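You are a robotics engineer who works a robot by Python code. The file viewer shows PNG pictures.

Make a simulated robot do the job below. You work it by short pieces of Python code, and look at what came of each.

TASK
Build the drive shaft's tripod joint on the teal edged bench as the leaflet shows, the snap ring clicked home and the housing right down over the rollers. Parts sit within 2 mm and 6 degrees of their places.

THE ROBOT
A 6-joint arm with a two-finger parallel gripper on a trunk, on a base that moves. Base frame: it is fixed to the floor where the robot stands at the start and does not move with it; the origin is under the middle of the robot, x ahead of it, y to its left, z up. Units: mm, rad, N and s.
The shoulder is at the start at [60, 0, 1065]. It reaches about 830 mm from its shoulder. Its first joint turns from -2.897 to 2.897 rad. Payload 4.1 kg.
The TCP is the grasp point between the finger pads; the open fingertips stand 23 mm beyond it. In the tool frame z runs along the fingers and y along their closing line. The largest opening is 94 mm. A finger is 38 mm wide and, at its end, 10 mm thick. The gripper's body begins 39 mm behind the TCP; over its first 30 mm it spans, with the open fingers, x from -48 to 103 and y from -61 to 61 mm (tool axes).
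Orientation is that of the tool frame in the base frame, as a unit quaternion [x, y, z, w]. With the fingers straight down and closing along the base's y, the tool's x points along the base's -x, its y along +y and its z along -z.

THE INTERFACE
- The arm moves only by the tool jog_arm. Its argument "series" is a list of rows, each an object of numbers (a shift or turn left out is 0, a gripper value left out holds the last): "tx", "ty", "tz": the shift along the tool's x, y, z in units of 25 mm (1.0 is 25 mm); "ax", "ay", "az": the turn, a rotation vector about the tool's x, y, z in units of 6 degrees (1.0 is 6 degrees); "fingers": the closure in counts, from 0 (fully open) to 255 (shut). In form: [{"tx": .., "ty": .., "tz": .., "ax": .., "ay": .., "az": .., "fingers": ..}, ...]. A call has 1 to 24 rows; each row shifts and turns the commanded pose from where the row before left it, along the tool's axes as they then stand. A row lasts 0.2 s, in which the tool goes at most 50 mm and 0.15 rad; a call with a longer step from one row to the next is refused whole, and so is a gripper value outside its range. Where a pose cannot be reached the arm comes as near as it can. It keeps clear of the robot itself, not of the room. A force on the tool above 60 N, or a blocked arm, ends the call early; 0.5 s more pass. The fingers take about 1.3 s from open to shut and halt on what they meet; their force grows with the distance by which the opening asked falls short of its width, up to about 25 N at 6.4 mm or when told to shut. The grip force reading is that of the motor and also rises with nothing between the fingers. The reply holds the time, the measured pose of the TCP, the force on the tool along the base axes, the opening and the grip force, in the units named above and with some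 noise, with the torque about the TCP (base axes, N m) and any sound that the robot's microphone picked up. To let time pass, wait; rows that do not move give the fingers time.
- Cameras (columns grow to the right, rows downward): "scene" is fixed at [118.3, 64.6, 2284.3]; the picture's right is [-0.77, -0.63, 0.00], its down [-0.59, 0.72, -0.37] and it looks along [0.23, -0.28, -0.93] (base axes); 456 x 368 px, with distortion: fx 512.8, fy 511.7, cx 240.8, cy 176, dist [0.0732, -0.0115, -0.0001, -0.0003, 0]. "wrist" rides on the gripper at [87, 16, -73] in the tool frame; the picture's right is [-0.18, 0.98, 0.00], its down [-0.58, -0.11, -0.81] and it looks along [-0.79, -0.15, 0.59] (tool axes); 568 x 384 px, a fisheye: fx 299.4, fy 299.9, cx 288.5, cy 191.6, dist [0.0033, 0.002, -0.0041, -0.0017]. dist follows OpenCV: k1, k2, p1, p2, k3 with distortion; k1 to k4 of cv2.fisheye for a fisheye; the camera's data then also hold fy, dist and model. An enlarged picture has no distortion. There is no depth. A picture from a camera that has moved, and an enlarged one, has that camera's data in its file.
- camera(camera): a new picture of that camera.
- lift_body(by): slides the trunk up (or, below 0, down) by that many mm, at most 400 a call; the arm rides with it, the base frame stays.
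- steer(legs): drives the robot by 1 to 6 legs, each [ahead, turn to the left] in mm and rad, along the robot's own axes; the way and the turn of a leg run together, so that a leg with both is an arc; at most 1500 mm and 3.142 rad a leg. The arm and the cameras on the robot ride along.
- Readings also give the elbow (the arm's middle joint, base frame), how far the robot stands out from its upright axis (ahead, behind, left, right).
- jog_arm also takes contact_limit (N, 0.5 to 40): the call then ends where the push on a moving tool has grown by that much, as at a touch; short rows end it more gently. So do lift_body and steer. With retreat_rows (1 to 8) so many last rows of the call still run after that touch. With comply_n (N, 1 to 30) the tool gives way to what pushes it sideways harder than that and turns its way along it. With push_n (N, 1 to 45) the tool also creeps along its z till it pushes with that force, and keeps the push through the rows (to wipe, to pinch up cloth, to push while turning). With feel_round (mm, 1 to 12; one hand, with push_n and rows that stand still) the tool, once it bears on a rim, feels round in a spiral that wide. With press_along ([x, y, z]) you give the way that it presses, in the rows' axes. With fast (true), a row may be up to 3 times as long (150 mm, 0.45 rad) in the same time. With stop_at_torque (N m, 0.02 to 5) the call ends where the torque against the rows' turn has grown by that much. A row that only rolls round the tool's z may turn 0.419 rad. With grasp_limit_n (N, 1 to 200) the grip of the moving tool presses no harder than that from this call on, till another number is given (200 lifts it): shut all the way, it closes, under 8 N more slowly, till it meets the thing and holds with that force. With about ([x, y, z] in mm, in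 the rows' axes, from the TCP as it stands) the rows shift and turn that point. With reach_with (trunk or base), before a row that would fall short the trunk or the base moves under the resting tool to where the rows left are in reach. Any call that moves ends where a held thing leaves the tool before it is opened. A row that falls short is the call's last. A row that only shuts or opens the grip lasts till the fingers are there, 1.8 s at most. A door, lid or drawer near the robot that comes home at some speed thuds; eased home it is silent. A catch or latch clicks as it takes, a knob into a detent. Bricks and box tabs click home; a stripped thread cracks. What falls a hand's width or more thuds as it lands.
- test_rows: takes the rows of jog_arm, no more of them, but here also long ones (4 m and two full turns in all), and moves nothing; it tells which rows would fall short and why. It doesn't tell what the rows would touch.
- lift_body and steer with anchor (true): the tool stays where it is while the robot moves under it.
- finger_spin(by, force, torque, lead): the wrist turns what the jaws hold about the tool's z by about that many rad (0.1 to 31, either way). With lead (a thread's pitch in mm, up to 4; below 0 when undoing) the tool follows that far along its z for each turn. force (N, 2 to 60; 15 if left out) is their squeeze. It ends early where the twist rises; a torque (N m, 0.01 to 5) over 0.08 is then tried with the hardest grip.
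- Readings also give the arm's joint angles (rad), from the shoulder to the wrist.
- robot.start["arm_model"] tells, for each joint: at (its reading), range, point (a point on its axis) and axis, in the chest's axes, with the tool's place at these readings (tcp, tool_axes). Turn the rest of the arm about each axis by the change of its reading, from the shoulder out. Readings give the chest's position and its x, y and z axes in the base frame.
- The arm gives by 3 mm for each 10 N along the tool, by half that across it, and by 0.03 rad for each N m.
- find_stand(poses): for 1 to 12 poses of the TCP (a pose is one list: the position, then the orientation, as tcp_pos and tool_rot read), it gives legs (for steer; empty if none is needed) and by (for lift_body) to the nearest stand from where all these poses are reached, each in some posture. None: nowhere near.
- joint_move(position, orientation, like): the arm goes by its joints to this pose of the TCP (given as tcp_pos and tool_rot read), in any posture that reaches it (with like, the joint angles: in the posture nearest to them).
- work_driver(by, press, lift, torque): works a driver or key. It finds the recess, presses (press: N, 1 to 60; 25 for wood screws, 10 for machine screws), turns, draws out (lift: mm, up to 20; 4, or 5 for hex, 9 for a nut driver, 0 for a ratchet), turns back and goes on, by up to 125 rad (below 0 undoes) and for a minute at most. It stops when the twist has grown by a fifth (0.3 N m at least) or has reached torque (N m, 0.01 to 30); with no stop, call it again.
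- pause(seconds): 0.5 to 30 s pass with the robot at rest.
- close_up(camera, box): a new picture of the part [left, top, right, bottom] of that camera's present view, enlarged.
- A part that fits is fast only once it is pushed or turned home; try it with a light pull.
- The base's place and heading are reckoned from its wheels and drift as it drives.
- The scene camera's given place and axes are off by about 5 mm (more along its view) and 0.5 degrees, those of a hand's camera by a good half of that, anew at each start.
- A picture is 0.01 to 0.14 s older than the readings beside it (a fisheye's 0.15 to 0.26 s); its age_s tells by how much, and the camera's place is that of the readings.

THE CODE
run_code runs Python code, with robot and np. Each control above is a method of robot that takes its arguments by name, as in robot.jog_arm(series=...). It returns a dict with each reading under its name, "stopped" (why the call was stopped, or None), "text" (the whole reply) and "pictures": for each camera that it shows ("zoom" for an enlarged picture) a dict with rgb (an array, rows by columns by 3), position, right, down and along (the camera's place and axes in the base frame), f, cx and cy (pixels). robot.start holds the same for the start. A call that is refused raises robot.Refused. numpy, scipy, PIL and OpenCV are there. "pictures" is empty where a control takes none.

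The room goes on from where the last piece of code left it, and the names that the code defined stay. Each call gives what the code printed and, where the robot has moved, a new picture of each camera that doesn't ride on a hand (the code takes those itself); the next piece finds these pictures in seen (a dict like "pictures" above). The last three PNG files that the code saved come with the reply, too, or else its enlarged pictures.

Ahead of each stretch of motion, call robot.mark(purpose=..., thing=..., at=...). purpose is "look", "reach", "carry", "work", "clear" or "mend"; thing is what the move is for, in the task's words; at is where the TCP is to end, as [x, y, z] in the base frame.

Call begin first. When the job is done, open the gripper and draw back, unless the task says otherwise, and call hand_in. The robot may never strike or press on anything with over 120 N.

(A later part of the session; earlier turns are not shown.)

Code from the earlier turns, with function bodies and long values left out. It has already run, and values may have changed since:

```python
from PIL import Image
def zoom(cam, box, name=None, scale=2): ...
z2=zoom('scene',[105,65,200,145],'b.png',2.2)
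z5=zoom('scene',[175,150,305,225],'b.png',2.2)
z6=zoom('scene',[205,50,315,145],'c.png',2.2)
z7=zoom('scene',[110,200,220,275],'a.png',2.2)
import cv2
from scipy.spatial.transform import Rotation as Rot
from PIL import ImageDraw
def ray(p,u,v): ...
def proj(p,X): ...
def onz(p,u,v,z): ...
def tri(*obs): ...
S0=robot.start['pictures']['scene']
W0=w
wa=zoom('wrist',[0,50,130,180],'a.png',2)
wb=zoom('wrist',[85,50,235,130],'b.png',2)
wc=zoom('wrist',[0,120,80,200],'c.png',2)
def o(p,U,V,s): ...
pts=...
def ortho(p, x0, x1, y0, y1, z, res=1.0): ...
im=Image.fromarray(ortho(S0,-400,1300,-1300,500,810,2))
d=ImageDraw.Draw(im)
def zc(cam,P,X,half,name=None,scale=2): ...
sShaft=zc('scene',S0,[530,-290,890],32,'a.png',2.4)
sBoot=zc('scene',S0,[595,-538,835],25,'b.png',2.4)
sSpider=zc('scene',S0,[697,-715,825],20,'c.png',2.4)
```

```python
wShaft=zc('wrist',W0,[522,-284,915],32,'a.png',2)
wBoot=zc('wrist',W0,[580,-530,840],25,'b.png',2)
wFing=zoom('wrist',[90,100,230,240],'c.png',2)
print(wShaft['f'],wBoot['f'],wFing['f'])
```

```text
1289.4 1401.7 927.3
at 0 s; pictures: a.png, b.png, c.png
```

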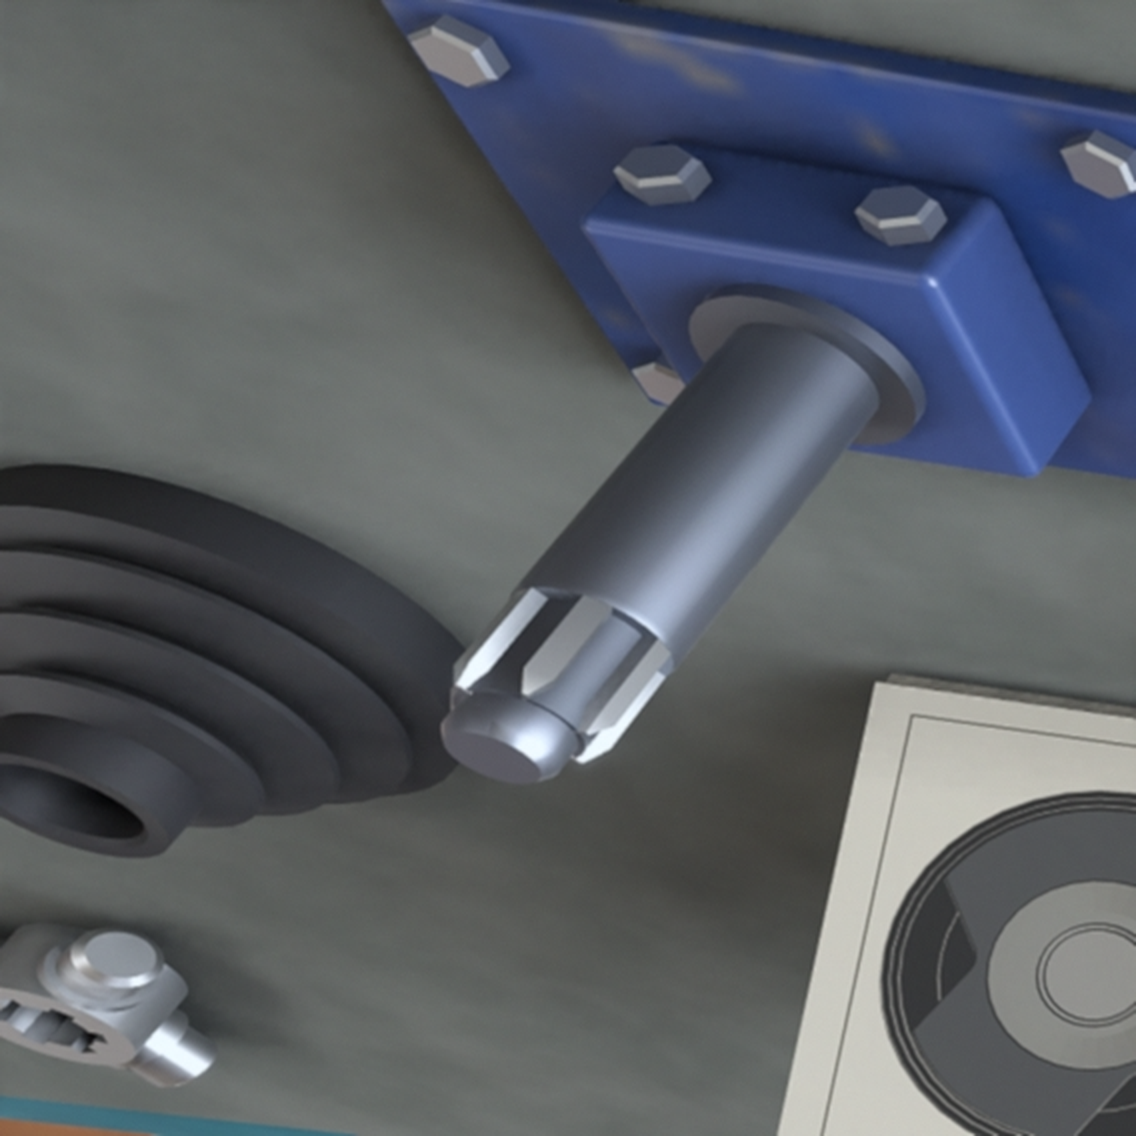

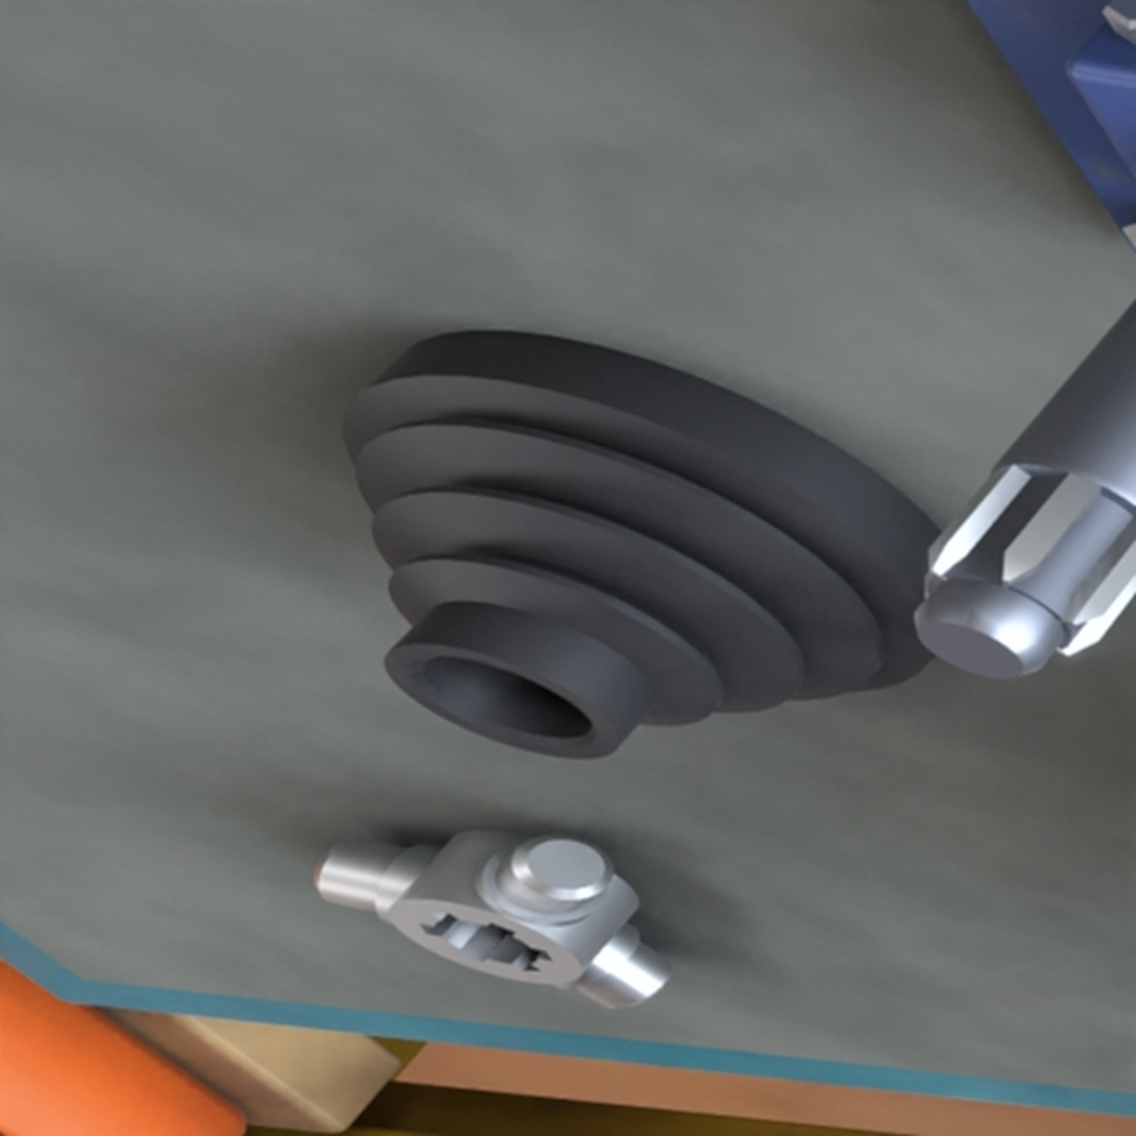

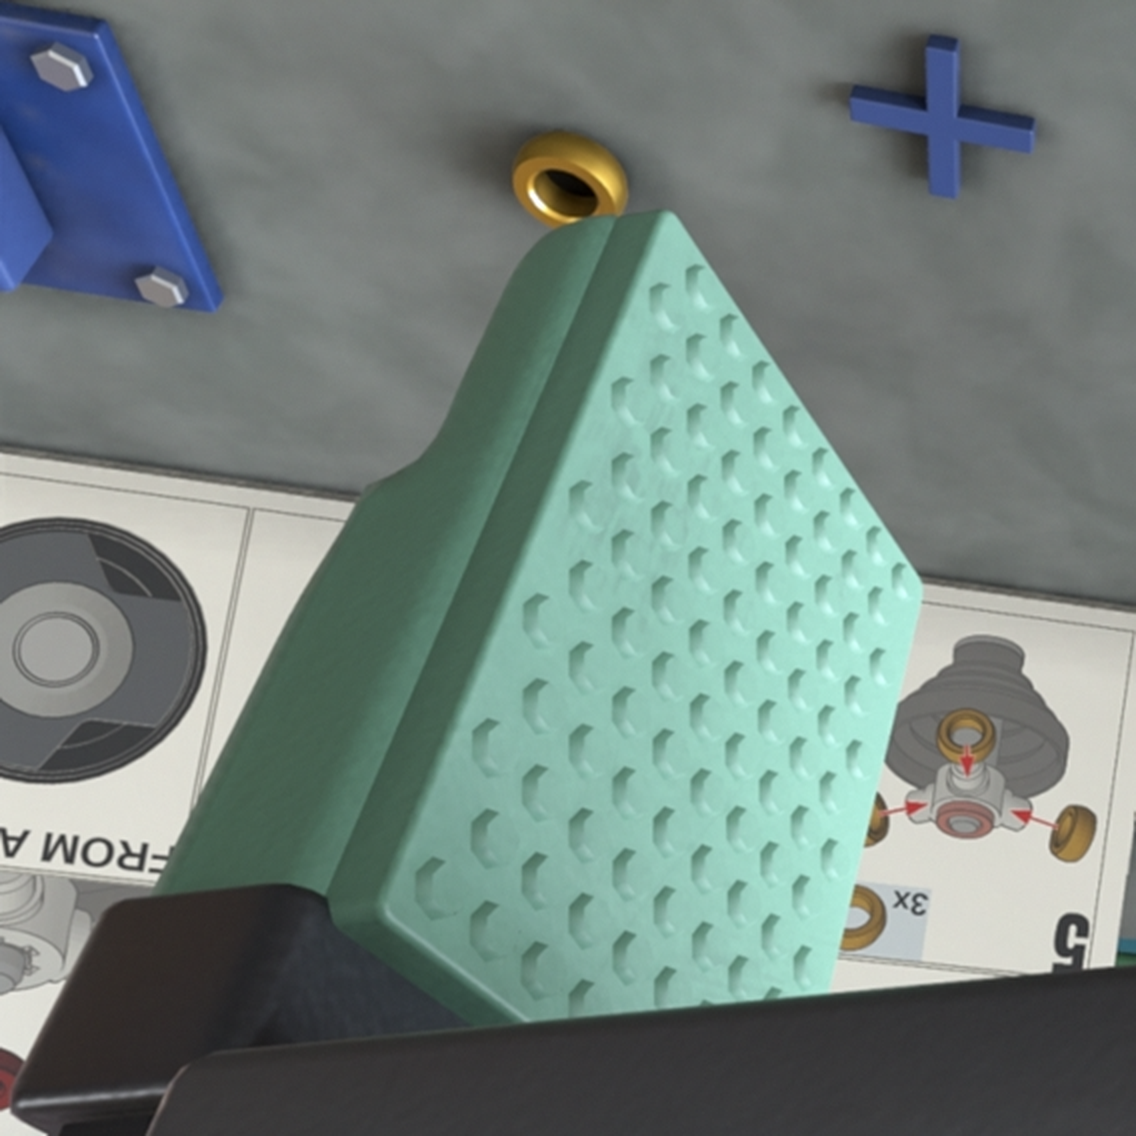

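```python
def pose(r): return np.array(r['tcp_pos'],float), Rot.from_quat(r['tool_rot']).as_matrix()
def totool(p,r):
    t,R=pose(r); q=dict(p)
    q['position']=R.T@(np.array(p['position'])-t)
    for k in ('right','down','along'): q[k]=R.T@np.array(p[k])
    return q
for i in range(4):
    rr=robot.camera(camera='wrist'); print(rr.keys() if i==0 else '', rr['text'][:300].replace('\n',' | '))
    q=rr['pictures']['wrist']; print(q['position'],np.round(q['right'],4).tolist(),np.round(q['down'],4).tolist(),np.round(q['along'],4).tolist())
ft=totool(wFing,robot.start)
print(ft['position'])
for U,V in [(668,208),(923,585),(382,915),(830,990),(527,1020)]:
    oo,d=ray(*o(ft,U,V,2)); print((U,V),oo+d*(-47-oo[1])/d[1])
wF2=zoom('wrist',[370,65,520,215],'a.png',2)
sc=zc('scene',S0,[585,8,815],18,'b.png',2)
sr=zoom('scene',[20,270,340,368],'c.png',2.4)
```

```text
dict_keys(['stopped', 'text', 'taken', 'pictures']) taken
[ 282.7  224.2 1272.3] [0.1851, 0.9827, 0.0012] [0.5814, -0.1105, 0.806] [0.7922, -0.1485, -0.5919]
 taken
[ 282.7  224.2 1272.3] [0.1851, 0.9827, 0.0012] [0.5814, -0.1105, 0.806] [0.7922, -0.1485, -0.5919]
 taken
[ 282.7  224.2 1272.3] [0.1851, 0.9827, 0.0012] [0.5814, -0.1105, 0.806] [0.7922, -0.1485, -0.5919]
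 taken
[ 282.7  224.2 1272.3] [0.1851, 0.9827, 0.0012] [0.5814, -0.1105, 0.806] [0.7922, -0.1485, -0.5919]
[ 85.881  16.128 -74.028]
(668, 208) [ 24.225 -47.     18.73 ]
(923, 585) [-11.649 -47.     18.965]
(382, 915) [ 23.881 -47.    -30.914]
(830, 990) [-12.188 -47.    -15.573]
(527, 1020) [ 13.083 -47.    -30.688]
at 0 s; pictures: a.png, b.png, c.png
```

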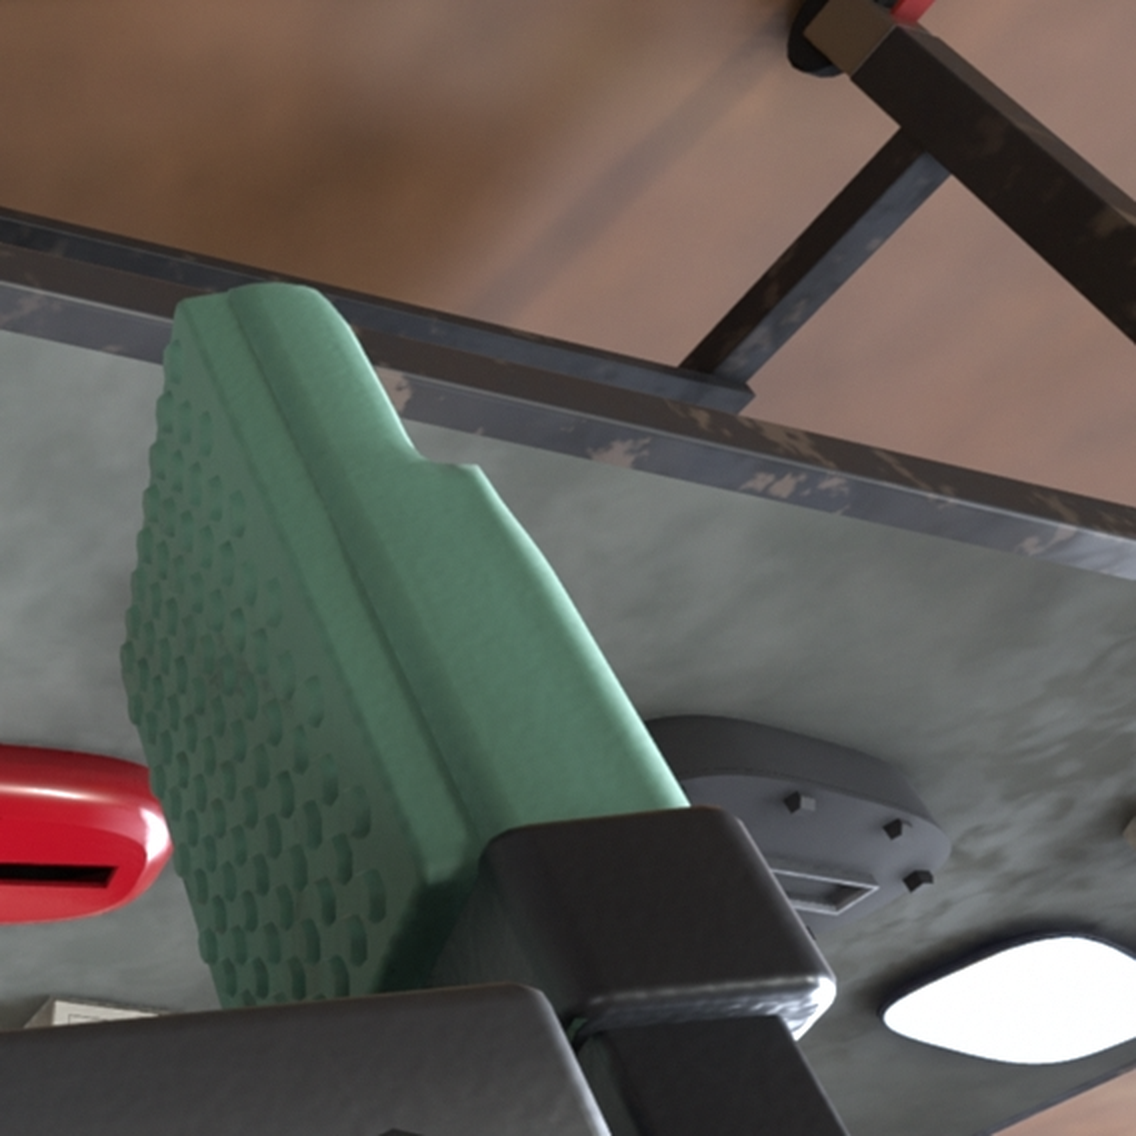

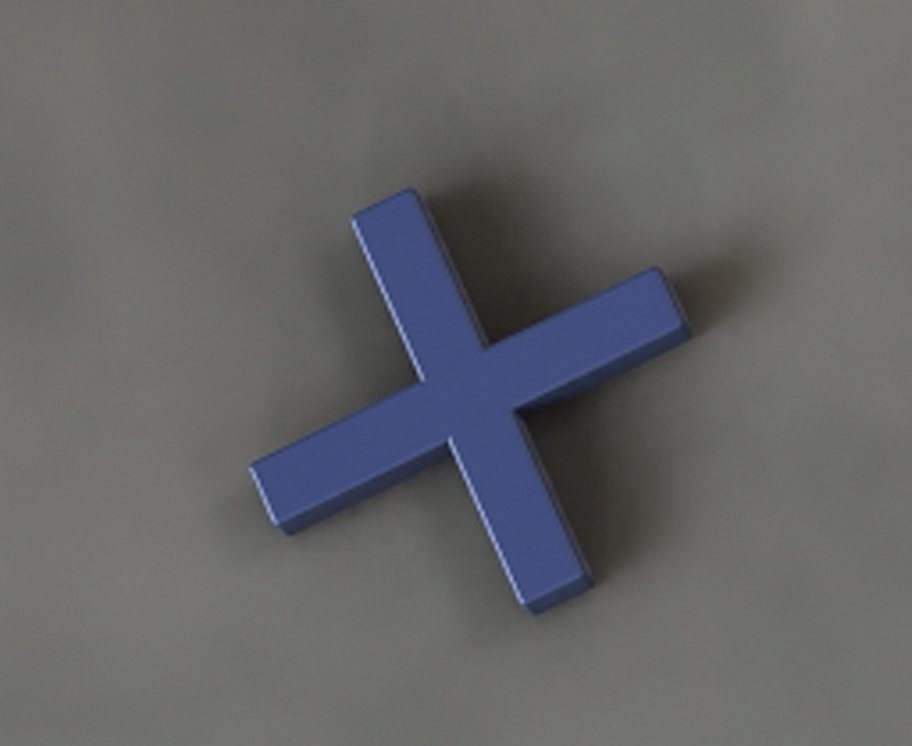

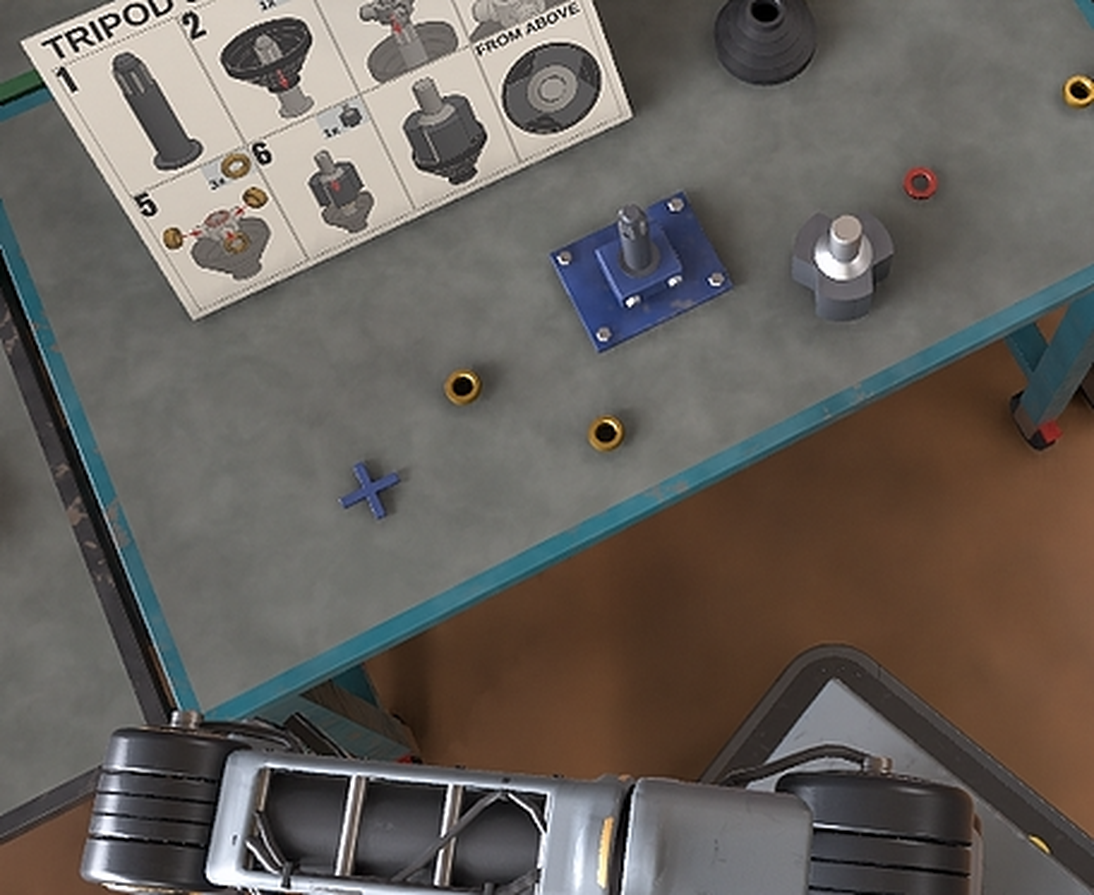

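```python
hb=np.radians(-24.4); nA=np.array([np.cos(hb),np.sin(hb),0]); nB=np.array([-np.sin(hb),np.cos(hb),0])
def ab(X): return np.array([X@nA,X@nB,X[2]])
def xy(a,b,z=0): return a*nA+b*nB+np.array([0,0,z])
for U,V in [(605,168),(530,0),(695,182)]:
    oo,d=ray(*o(wa,U,V,2)); print(ab(oo+d*(-490-oo@nB)/(d@nB)))
for z in (100,200,300): print(z,onz(*o(sr,835,645,2.4),z), onz(*o(sr,700,780,2.4),z), onz(*o(sr,1094,830,2.4),z))
u1=zoom('wrist',[0,0,150,70],'a.png',1.6)
u2=zoom('wrist',[220,0,400,90],'b.png',1.6)
u3=zoom('scene',[200,170,456,368],'c.png',2.2)
```

```text
[ 641.628 -490.     240.825]
[ 544.143 -490.     231.458]
[ 675.443 -490.     152.668]
100 [ 239.665 -239.49   100.   ] [265.506 -16.302 100.   ] [-125.347 -264.881  100.   ]
200 [ 234.109 -225.568  200.   ] [258.767 -12.598 200.   ] [-114.192 -249.797  200.   ]
300 [ 228.553 -211.647  300.   ] [252.027  -8.894 300.   ] [-103.038 -234.713  300.   ]
at 0 s; pictures: a.png, b.png, c.png
```

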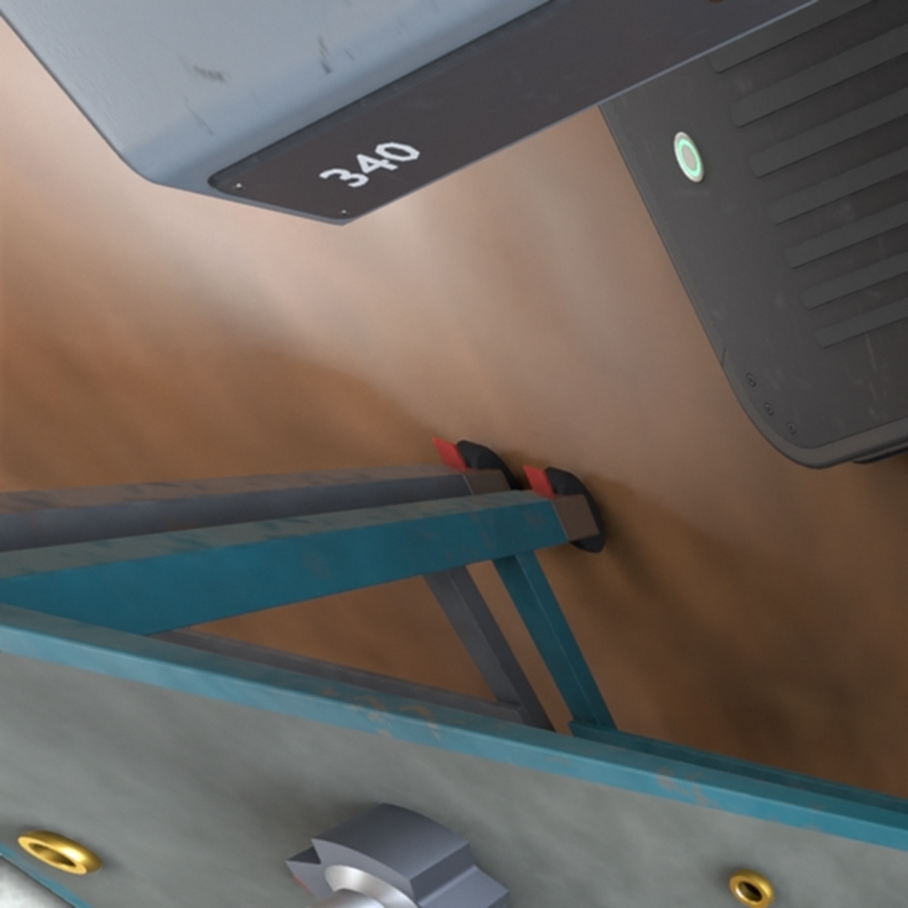

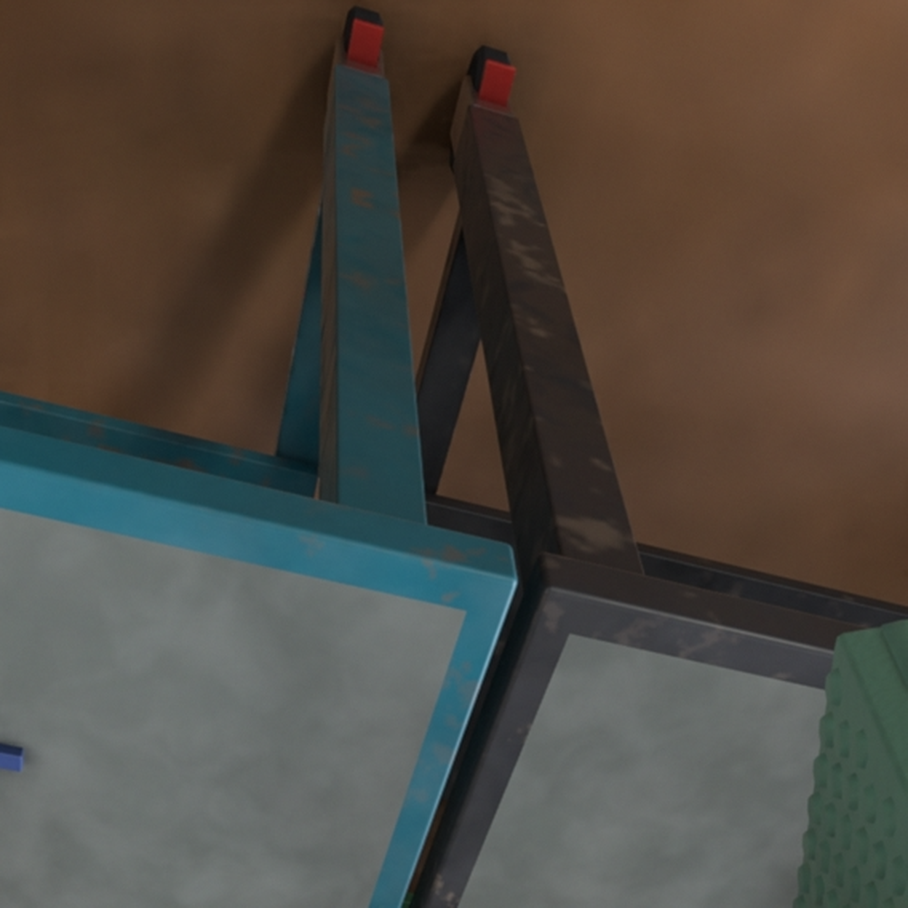

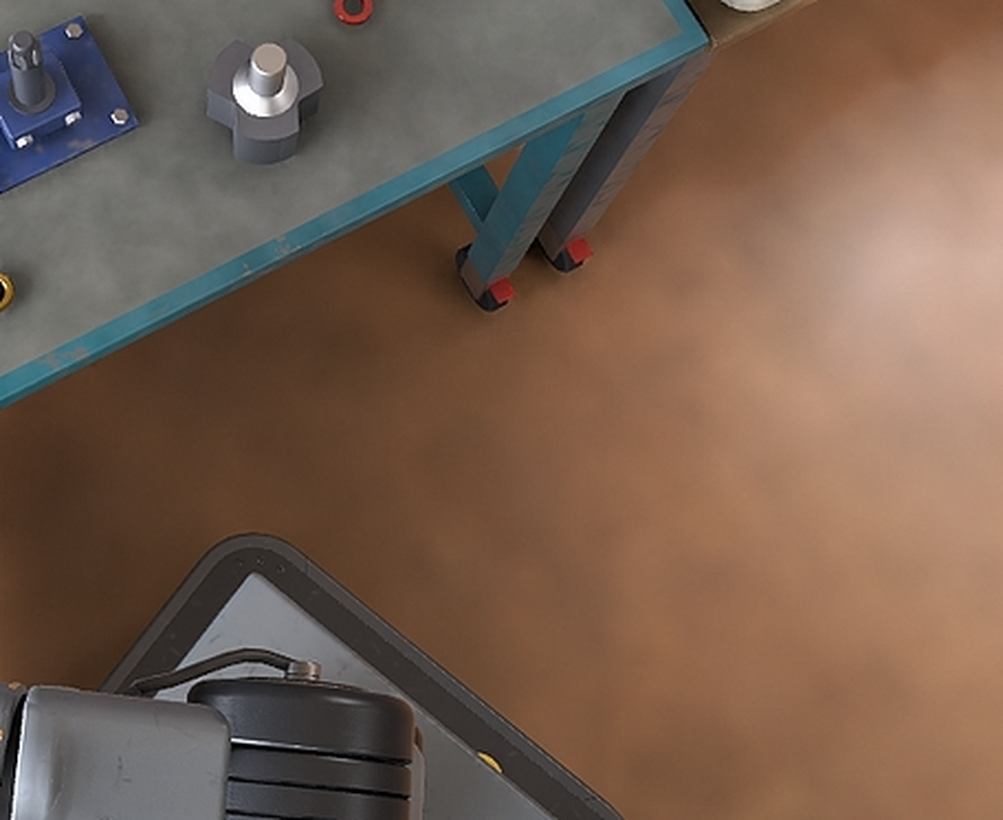

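```python
for U,V in [(345,224),(210,182),(130,168)]:
    oo,d=ray(*o(u1,U,V,1.6)); print([ (oo+d*(y-oo[1])/d[1]).round(0) for y in (-268,-150,-80)])
print('legs',ab(onz(*o(u1,590,540,1.6),10)),ab(onz(*o(u3,480,300,2.2),10)),ab(onz(*o(u2,355,30,1.6),10)))
print('basecorner',tri(o(u1,810,467,1.6),o(u3,250,535,2.2)))
u4=zoom('wrist',[60,0,260,40],'a.png',1.6)
u5=zoom('wrist',[0,0,110,30],'b.png',1.6)
u6=zoom('wrist',[0,150,150,330],'c.png',1.6)
```

```text
[array([ 114., -268.,  592.]), array([ 154., -150.,  755.]), array([178., -80., 852.])]
[array([ 111., -268.,  669.]), array([ 152., -150.,  814.]), array([177., -80., 900.])]
[array([ 113., -268.,  711.]), array([ 154., -150.,  846.]), array([178., -80., 925.])]
legs [ 475.641 -504.34    10.   ] [ 448.409 -481.093   10.   ] [408.609 395.676  10.   ]
basecorner (array([ 236.742, -229.005,  132.788]), [5.48, 5.48])
at 0 s; pictures: a.png, b.png, c.png
```

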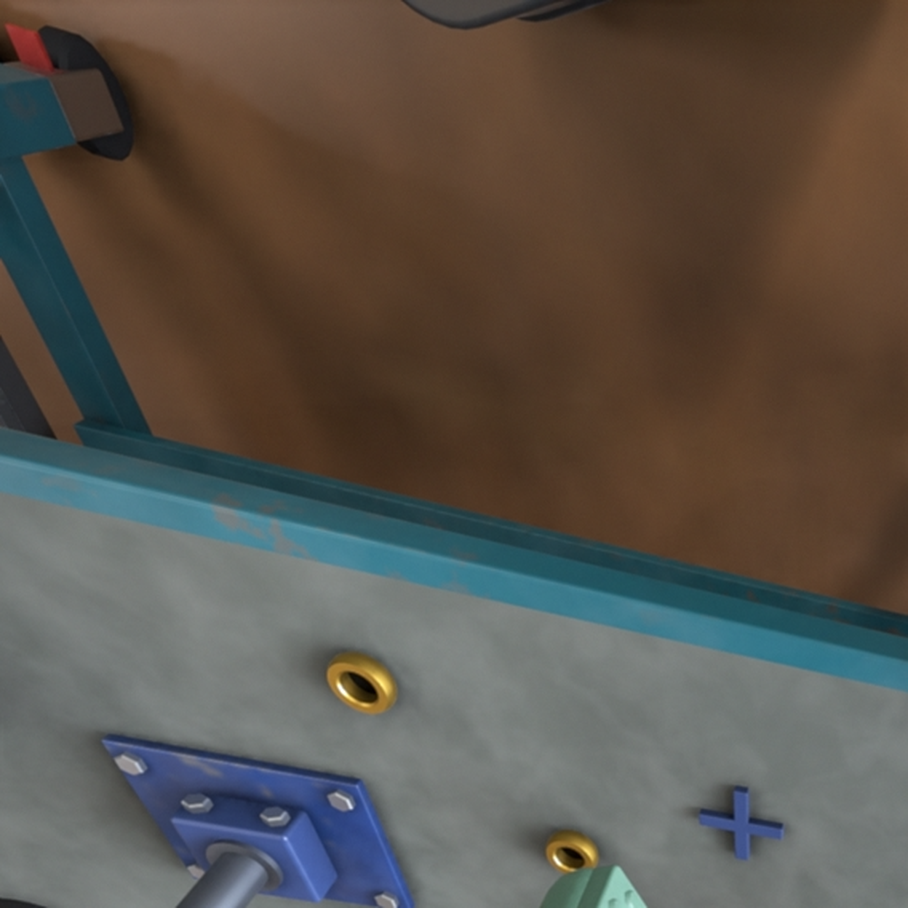

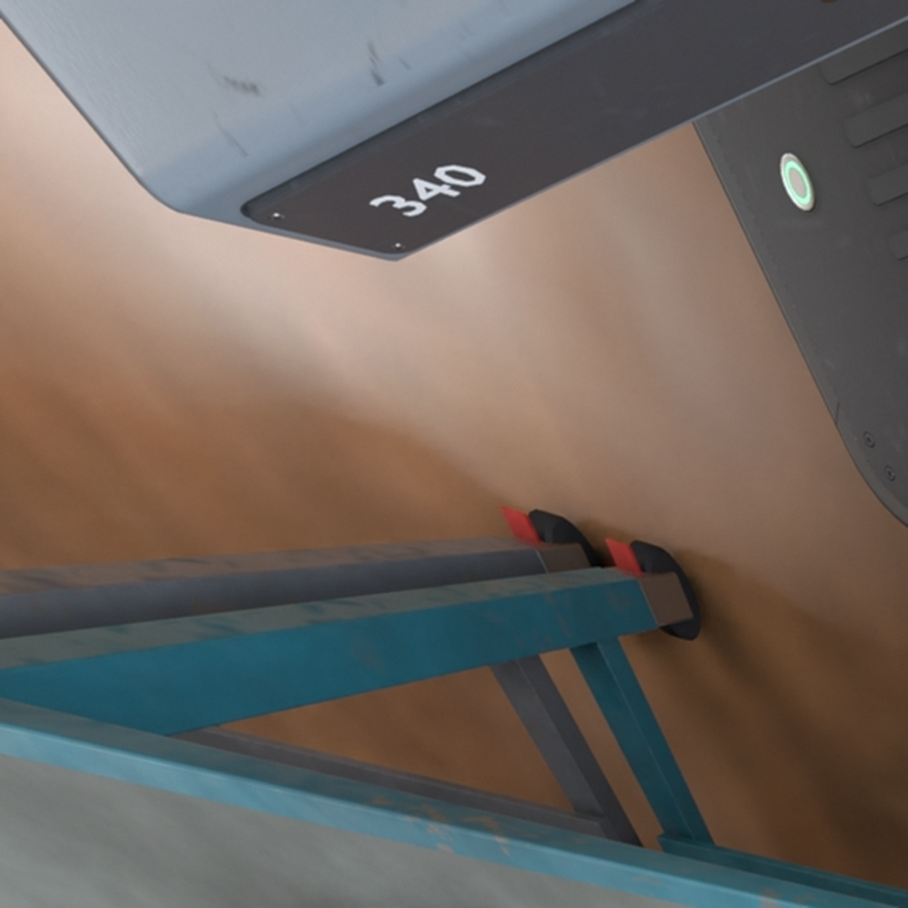

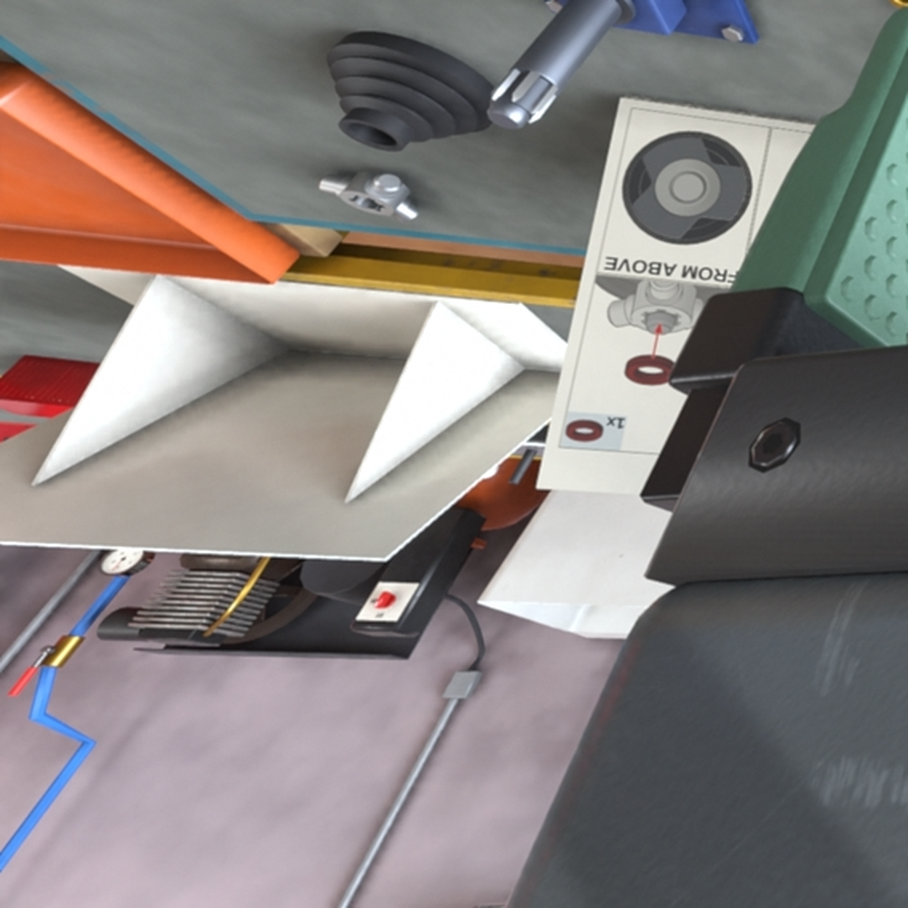

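```python
c0=onz(*o(sShaft,494,319,2.4),955); print('shaft',c0,ab(c0))
for (U,V),z in [((497,452),922),((555,432),922),((443,428),922),((443,308),946),((433,368),946),((490,388),946),((545,368),946),((551,312),946)]:
    X=onz(*o(sShaft,U,V,2.4),z)-c0; print(np.hypot(*X[:2]).round(1),np.degrees(np.arctan2(X[1],X[0])).round(1))
cs=onz(*o(sSpider,539,438,2.4),839); print('spider',cs,ab(cs))
for (U,V) in [(637,422),(569,358),(475,376),(443,454),(510,520),(604,502)]:
    X=onz(*o(sSpider,U,V,2.4),839)-cs; print(np.hypot(*X[:2]).round(1),np.degrees(np.arctan2(X[1],X[0])).round(1))
X=onz(*o(sSpider,453,718,2.4),827)-cs; print(np.hypot(*X[:2]).round(1),np.degrees(np.arctan2(X[1],X[0])).round(1))
X,e=tri((S0,175.5,61),o(u6,538,488,1.6)); print('leaflet top right',ab(X),e)
print('leaflet bottom',ab(onz(S0,205.5,145.5,817)),ab(onz(S0,77,205,817)))
AM=robot.start['arm_model']
idx=[0,1,3,4,5,6]
q0=np.array(AM['at'])[idx]; QR=np.array(AM['range'])[idx]; PT=np.array(AM['point'])[idx]; AX=np.array(AM['axis'])[idx]; AX/=np.linalg.norm(AX,axis=1)[:,None]
T0=np.array(AM['tcp']); R0=np.array(AM['tool_axes']).T
def fk(q,full=False):
    R=np.eye(3); t=np.zeros(3); P=[];A=[]
    for i in range(6):
        P.append(R@PT[i]+t); A.append(R@AX[i])
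        Ri=Rot.from_rotvec(AX[i]*(q[i]-q0[i])).as_matrix()
        t=t+R@(PT[i]-Ri@PT[i]); R=R@Ri
    if full: return R@T0+t,R@R0,np.array(P),np.array(A)
    return R@T0+t,R@R0
print(fk(np.zeros(6),True))
```

```text
shaft [ 531.781 -285.57   955.   ] [602.255 -40.383 955.   ]
10.7 122.2
10.8 178.9
12.2 70.6
10.7 7.9
11.6 65.1
8.6 122.6
9.4 -173.1
9.9 -111.4
spider [ 692.91  -708.085  839.   ] [ 923.535 -358.597  839.   ]
12.1 -129.8
12.0 -68.9
11.7 -9.6
11.8 50.4
12.1 112.1
11.9 169.9
33.4 111.2
leaflet top right [ 888.765  -96.049 1079.77 ] [5.66, 5.66]
leaflet bottom [741.737 -93.998 817.   ] [732.355 332.004 817.   ]
(array([ 60.074,  -0.194, 826.117]), array([[ 1.,  0.,  0.],
       [-0.,  1., -0.],
       [-0.,  0.,  1.]]), array([[  60.   ,   -0.1  , -160.8  ],
       [  60.009,   -0.103,    0.1  ],
       [  96.251,   -0.1  ,  312.265],
       [  60.039,   -0.102,  420.081],
       [  60.063,   -0.186,  649.117],
       [  60.067,   -0.189,  719.117]]), array([[ 0.,  0., -1.],
       [ 0.,  1.,  0.],
       [ 0.,  1.,  0.],
       [ 0., -0.,  1.],
       [ 0.,  1.,  0.],
       [ 0., -0.,  1.]]))
at 0 s; pictures: none, as the robot has not moved
```

```python
D=np.radians
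L1=np.hypot(36.24,312.17); g1=np.arctan2(36.24,312.17); L2=np.hypot(36.19,336.85); g2=np.arctan2(-36.19,336.85)
def Rz(a): return Rot.from_rotvec([0,0,a]).as_matrix()
def Ry(a): return Rot.from_rotvec([0,a,0]).as_matrix()
def Rx(a): return Rot.from_rotvec([a,0,0]).as_matrix()
def wrap(a): return (a+np.pi)%(2*np.pi)-np.pi
def ik(t,R,st):
    # st = (x,y,heading,chest z)
    Rb=Rz(st[2]); t=Rb.T@(np.array(t)-np.array([st[0],st[1],st[3]])); R=Rb.T@R
    wv=t-177*R[:,2]-np.array([60,0,0]); q1=-np.arctan2(wv[1],wv[0]); r=np.hypot(*wv[:2]); dd=np.linalg.norm(wv)
    c=(dd**2-L1**2-L2**2)/(2*L1*L2)
    if abs(c)>1: return []
    e=np.arccos(c); a1=np.arctan2(r,wv[2])-np.arctan2(L2*np.sin(e),L1+L2*np.cos(e))
    q2=a1-g1; q3=e+g1-g2
    M=(Rz(-q1)@Ry(q2+q3)).T@R; out=[]
    for s in (1,-1):
        q5=s*np.arccos(np.clip(M[2,2],-1,1)); q4=np.arctan2(s*M[1,2],s*M[0,2]); q6=np.arctan2(s*M[2,1],-s*M[2,0])
        q=np.array([q1,q2,q3,q4,q5,q6]); out.append((q,min((q-QR[:,0]).min(),(QR[:,1]-q).min())))
    return out
def ori(head,pitch,roll=0):
    # tool z heading (base frame, rad), pitch below level; roll 0 = camera on top
    z=np.array([np.cos(head)*np.cos(pitch),np.sin(head)*np.cos(pitch),-np.sin(pitch)])
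    x=np.array([np.cos(head)*np.sin(pitch),np.sin(head)*np.sin(pitch),np.cos(pitch)])
    return np.c_[x,np.cross(z,x),z]@Rz(roll)
def stand(a,b,h=0,z=1065): P=xy(a,b); return (P[0],P[1],hb+D(h),z)
def show(name,t,R,st): print(name,[(np.degrees(q).round(0).astype(int).tolist(),round(np.degrees(m))) for q,m in ik(t,R,st)])
print(ik(*pose(robot.start),(0,0,0,1065)))
for st in (stand(225,-170),stand(270,-170,0,1130)):
    print('stand',st)
    for h in (35,50,70,90):
        R=ori(hb+D(h),0); show(f'boot pick {h}',xy(754,-242,879)-12*R[:,2],R,st)
    for h in (90,105,120,135,-60,-90):
        R=ori(hb+D(h),0,np.pi); show(f'boot place {h}',xy(597,-42,928)-12*R[:,2],R,st)
    for tl in (0,5,10):
        R=ori(hb+D(165),D(90+tl)); show(f'spider {tl}',xy(921,-362,827)-11*R[:,2],R,st)
for st in (stand(60,-170,0,1130),stand(110,-170,0,1130)):
    print('stand',st)
    for tr in (86.4,-153.6,-33.6):
        for p in (0,15,30,45):
            for ro in (0,180):
                R=ori(hb+D(tr+180),D(p),D(ro)); show(f'roller {tr} p{p} r{ro}',xy(597+40*np.cos(D(tr)),-42+40*np.sin(D(tr)),935)-17*R[:,2],R,st)
```

```text
[(array([-0.593, -0.009,  1.694,  0.001,  1.458,  0.594]), np.float64(0.5487333377491805)), (array([-0.593, -0.009,  1.694, -3.14 , -1.458, -2.547]), np.float64(-0.27812682742708583))]
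stand (np.float64(134.67607061121777), np.float64(-247.764719047572), np.float64(-0.4258603374866164), 1065)
boot pick 35 [([30, 56, 116, 115, 87, 7], 28), ([30, 56, 116, -65, -87, -173], -1)]
boot pick 50 [([32, 59, 106, 98, 88, 15], 27), ([32, 59, 106, -82, -88, -165], 7)]
boot pick 70 [([32, 64, 90, 79, 95, 25], 20), ([32, 64, 90, -101, -95, -155], 17)]
boot pick 90 [([29, 72, 72, 66, 107, 33], 8), ([29, 72, 72, -114, -107, -147], 8)]
boot place 90 [([11, 45, 129, 79, 91, -174], -2), ([11, 45, 129, -101, -91, 6], 18)]
boot place 105 [([9, 48, 120, 67, 95, -168], 4), ([9, 48, 120, -113, -95, 12], 20)]
boot place 120 [([5, 51, 110, 56, 101, -164], 8), ([5, 51, 110, -124, -101, 16], 14)]
boot place 135 [([1, 54, 102, 47, 107, -162], 8), ([1, 54, 102, -133, -107, 18], 8)]
boot place -60 [([-53, 48, 120, -67, 95, 168], 4), ([-53, 48, 120, 113, -95, -12], 20)]
boot place -90 [([-45, 54, 102, -47, 107, 162], 8), ([-45, 54, 102, 133, -107, -18], 8)]
spider 0 []
spider 5 [([17, 82, 24, 0, 69, -2], 22), ([17, 82, 24, -180, -69, 178], -16)]
spider 10 [([17, 74, 41, 0, 56, -2], 39), ([17, 74, 41, -180, -56, 178], -16)]
stand (np.float64(175.65683534749573), np.float64(-266.35441838967637), np.float64(-0.4258603374866164), 1130)
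boot pick 35 [([34, 67, 115, 111, 91, -2], 24), ([34, 67, 115, -69, -91, 178], -6)]
boot pick 50 [([36, 68, 106, 94, 90, 6], 25), ([36, 68, 106, -86, -90, -174], -2)]
boot pick 70 [([35, 72, 92, 76, 94, 16], 21), ([35, 72, 92, -104, -94, -164], 8)]
boot pick 90 [([32, 77, 76, 61, 104, 23], 11), ([32, 77, 76, -119, -104, -157], 11)]
boot place 90 [([13, 58, 130, 77, 88, 173], -1), ([13, 58, 130, -103, -88, -7], 17)]
boot place 105 [([10, 58, 122, 65, 90, -180], -8), ([10, 58, 122, -115, -90, 0], 25)]
boot place 120 [([6, 59, 114, 55, 94, -174], -2), ([6, 59, 114, -125, -94, 6], 21)]
boot place 135 [([1, 61, 106, 45, 99, -171], 1), ([1, 61, 106, -135, -99, 9], 16)]
boot place -60 [([-59, 58, 119, -61, 91, 177], -5), ([-59, 58, 119, 119, -91, -3], 24)]
boot place -90 [([-50, 62, 103, -41, 101, 170], 2), ([-50, 62, 103, 139, -101, -10], 14)]
spider 0 [([18, 79, 42, 0, 59, -3], 39), ([18, 79, 42, 180, -59, 177], -16)]
spider 5 [([18, 74, 52, 0, 49, -3], 44), ([18, 74, 52, -180, -49, 177], -16)]
spider 10 [([18, 71, 59, 1, 40, -4], 47), ([18, 71, 59, -179, -40, 176], -15)]
stand (np.float64(-15.586733421801469), np.float64(-179.60248812652262), np.float64(-0.4258603374866164), 1130)
roller 86.4 p0 r0 [([-36, 90, 35, -65, 122, -48], -7), ([-36, 90, 35, 115, -122, 132], -7)]
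roller 86.4 p0 r180 [([-36, 90, 35, -65, 122, 132], -7), ([-36, 90, 35, 115, -122, -48], -7)]
roller 86.4 p15 r0 [([-36, 79, 48, -53, 110, -41], 5), ([-36, 79, 48, 127, -110, 139], 5)]
roller 86.4 p15 r180 [([-36, 79, 48, -53, 110, 139], 5), ([-36, 79, 48, 127, -110, -41], 5)]
roller 86.4 p30 r0 [([-34, 69, 58, -43, 97, -39], 18), ([-34, 69, 58, 137, -97, 141], 18)]
roller 86.4 p30 r180 [([-34, 69, 58, -43, 97, 141], 18), ([-34, 69, 58, 137, -97, -39], 18)]
roller 86.4 p45 r0 [([-32, 60, 68, -35, 83, -40], 32), ([-32, 60, 68, 145, -83, 140], 19)]
roller 86.4 p45 r180 [([-32, 60, 68, -35, 83, 140], 32), ([-32, 60, 68, 145, -83, -40], 19)]
roller -153.6 p0 r0 [([-5, 56, 132, 159, 97, -3], 5), ([-5, 56, 132, -21, -97, 177], -5)]
roller -153.6 p0 r180 [([-5, 56, 132, 159, 97, 177], -5), ([-5, 56, 132, -21, -97, -3], 15)]
roller -153.6 p15 r0 [([-6, 46, 136, 159, 77, -1], 5), ([-6, 46, 136, -21, -77, 179], -7)]
roller -153.6 p15 r180 [([-6, 46, 136, 159, 77, 179], -7), ([-6, 46, 136, -21, -77, -1], 11)]
roller -153.6 p30 r0 [([-7, 36, 136, 159, 53, 3], 5), ([-7, 36, 136, -21, -53, -177], -5)]
roller -153.6 p30 r180 [([-7, 36, 136, 159, 53, -177], -5), ([-7, 36, 136, -21, -53, 3], 11)]
roller -153.6 p45 r0 [([-9, 30, 133, 154, 29, 11], 10), ([-9, 30, 133, -26, -29, -169], 3)]
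roller -153.6 p45 r180 [([-9, 30, 133, 154, 29, -169], 3), ([-9, 30, 133, -26, -29, 11], 14)]
roller -33.6 p0 r0 []
roller -33.6 p0 r180 []
roller -33.6 p15 r0 []
roller -33.6 p15 r180 []
roller -33.6 p30 r0 []
roller -33.6 p30 r180 []
roller -33.6 p45 r0 [([-3, 72, 45, 25, 101, 33], 14), ([-3, 72, 45, -155, -101, -147], 9)]
roller -33.6 p45 r180 [([-3, 72, 45, 25, 101, -147], 14), ([-3, 72, 45, -155, -101, 33], 9)]
stand (np.float64(29.94744961850739), np.float64(-200.2577096177497), np.float64(-0.4258603374866164), 1130)
roller 86.4 p0 r0 [([-39, 79, 58, -56, 118, -35], -3), ([-39, 79, 58, 124, -118, 145], -3)]
roller 86.4 p0 r180 [([-39, 79, 58, -56, 118, 145], -3), ([-39, 79, 58, 124, -118, -35], -3)]
roller 86.4 p15 r0 [([-39, 70, 66, -48, 106, -32], 9), ([-39, 70, 66, 132, -106, 148], 9)]
roller 86.4 p15 r180 [([-39, 70, 66, -48, 106, 148], 9), ([-39, 70, 66, 132, -106, -32], 9)]
roller 86.4 p30 r0 [([-37, 62, 74, -41, 92, -32], 23), ([-37, 62, 74, 139, -92, 148], 23)]
roller 86.4 p30 r180 [([-37, 62, 74, -41, 92, 148], 23), ([-37, 62, 74, 139, -92, -32], 23)]
roller 86.4 p45 r0 [([-35, 53, 82, -34, 79, -34], 36), ([-35, 53, 82, 146, -79, 146], 18)]
roller 86.4 p45 r180 [([-35, 53, 82, -34, 79, 146], 26), ([-35, 53, 82, 146, -79, -34], 18)]
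roller -153.6 p0 r0 [([-6, 57, 140, 159, 106, -6], 5), ([-6, 57, 140, -21, -106, 174], -2)]
roller -153.6 p0 r180 [([-6, 57, 140, 159, 106, 174], -2), ([-6, 57, 140, -21, -106, -6], 7)]
roller -153.6 p15 r0 [([-7, 45, 145, 161, 84, -3], 2), ([-7, 45, 145, -19, -84, 177], -5)]
roller -153.6 p15 r180 [([-7, 45, 145, 161, 84, 177], -5), ([-7, 45, 145, -19, -84, -3], 2)]
roller -153.6 p30 r0 [([-8, 34, 146, 162, 60, 0], 1), ([-8, 34, 146, -18, -60, -180], -8)]
roller -153.6 p30 r180 [([-8, 34, 146, 162, 60, -180], -8), ([-8, 34, 146, -18, -60, 0], 1)]
roller -153.6 p45 r0 [([-10, 26, 142, 160, 34, 6], 4), ([-10, 26, 142, -20, -34, -174], -2)]
roller -153.6 p45 r180 [([-10, 26, 142, 160, 34, -174], -2), ([-10, 26, 142, -20, -34, 6], 5)]
roller -33.6 p0 r0 [([0, 97, 20, 56, 138, 47], -23), ([0, 97, 20, -124, -138, -133], -23)]
roller -33.6 p0 r180 [([0, 97, 20, 56, 138, -133], -23), ([0, 97, 20, -124, -138, 47], -23)]
roller -33.6 p15 r0 [([0, 82, 41, 39, 122, 33], -7), ([0, 82, 41, -141, -122, -147], -7)]
roller -33.6 p15 r180 [([0, 82, 41, 39, 122, -147], -7), ([0, 82, 41, -141, -122, 33], -7)]
roller -33.6 p30 r0 [([-1, 70, 55, 31, 106, 29], 9), ([-1, 70, 55, -149, -106, -151], 9)]
roller -33.6 p30 r180 [([-1, 70, 55, 31, 106, -151], 9), ([-1, 70, 55, -149, -106, 29], 9)]
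roller -33.6 p45 r0 [([-3, 60, 68, 25, 90, 28], 25), ([-3, 60, 68, -155, -90, -152], 9)]
roller -33.6 p45 r180 [([-3, 60, 68, 25, 90, -152], 20), ([-3, 60, 68, -155, -90, 28], 9)]
at 0 s; pictures: none, as the robot has not moved
```

```python
X,e=tri(o(u1,540,480,1.6),o(u3,501,292,2.2)); print('pedal',ab(X),e)
def brief(r):
    print(r['text'])
Rpick=ori(hb+D(60),0)
robot.mark(purpose='reach',thing='boot',at=(xy(754,-242,879)-12*Rpick[:,2]).round(0).tolist())
r=robot.steer(legs=[[0,float(D(-64.4))],[162,0]])
brief(r); last=r
print(r['pictures'].keys())
```

```text
pedal [ 421.309 -487.039   88.7  ] [11.95, 11.95]
time: 4.5
tcp_pos: [404.1, -402.4, 1198.7]
tool_rot: [0.545, 0.838, 0.0, 0.001]
ft_force: [0.1, 0.6, -1.1]
moment: [0.0, -0.01, -0.01]
width: 93.9
gripper_force: 0.1
joint angles: [-0.59, -0.009, 0.0, 1.695, 0.0, 1.457, 0.59]
elbow: [120.3, -220.4, 1379.2]
trunk travel left (down, up): [-495.0, 95.0]
robot x, y, heading: [64.7, -145.6, -1.157]
stands out: [421.0, 260.0, 268.0, 268.0]
chest position: [64.6, -149.1, 1065.0]
chest axes: [[0.4036, -0.9149, -0.0003], [0.9149, 0.4036, -0.0001], [0.0002, -0.0002, 1.0]]
dict_keys([])
at 4 s; pictures: scene
```

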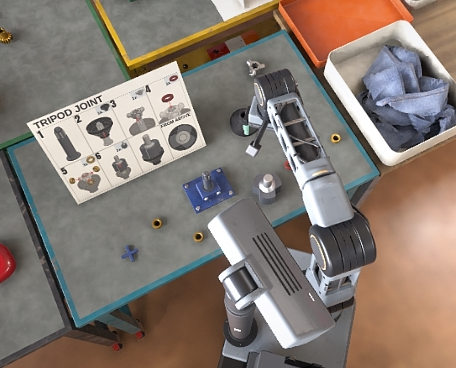

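```python
VIEWS={}
def wview(name,r):
    p=robot.camera(camera='wrist')['pictures']['wrist']
    VIEWS[name]={'r':{k:v for k,v in r.items() if k!='pictures'},'p':p,'z':{}}
    return p
VIEWS['v0']={'r':robot.start,'p':W0,'z':{}}
W1=wview('v1',last)
Image.fromarray(W1['rgb']).resize((1136,768)).save('a.png')
s1=zoom('scene',[190,170,400,368],'b.png',2.2)
s2=zoom('scene',[225,60,345,180],'c.png',2)
```

```text
at 4 s; pictures: a.png, b.png, c.png
```

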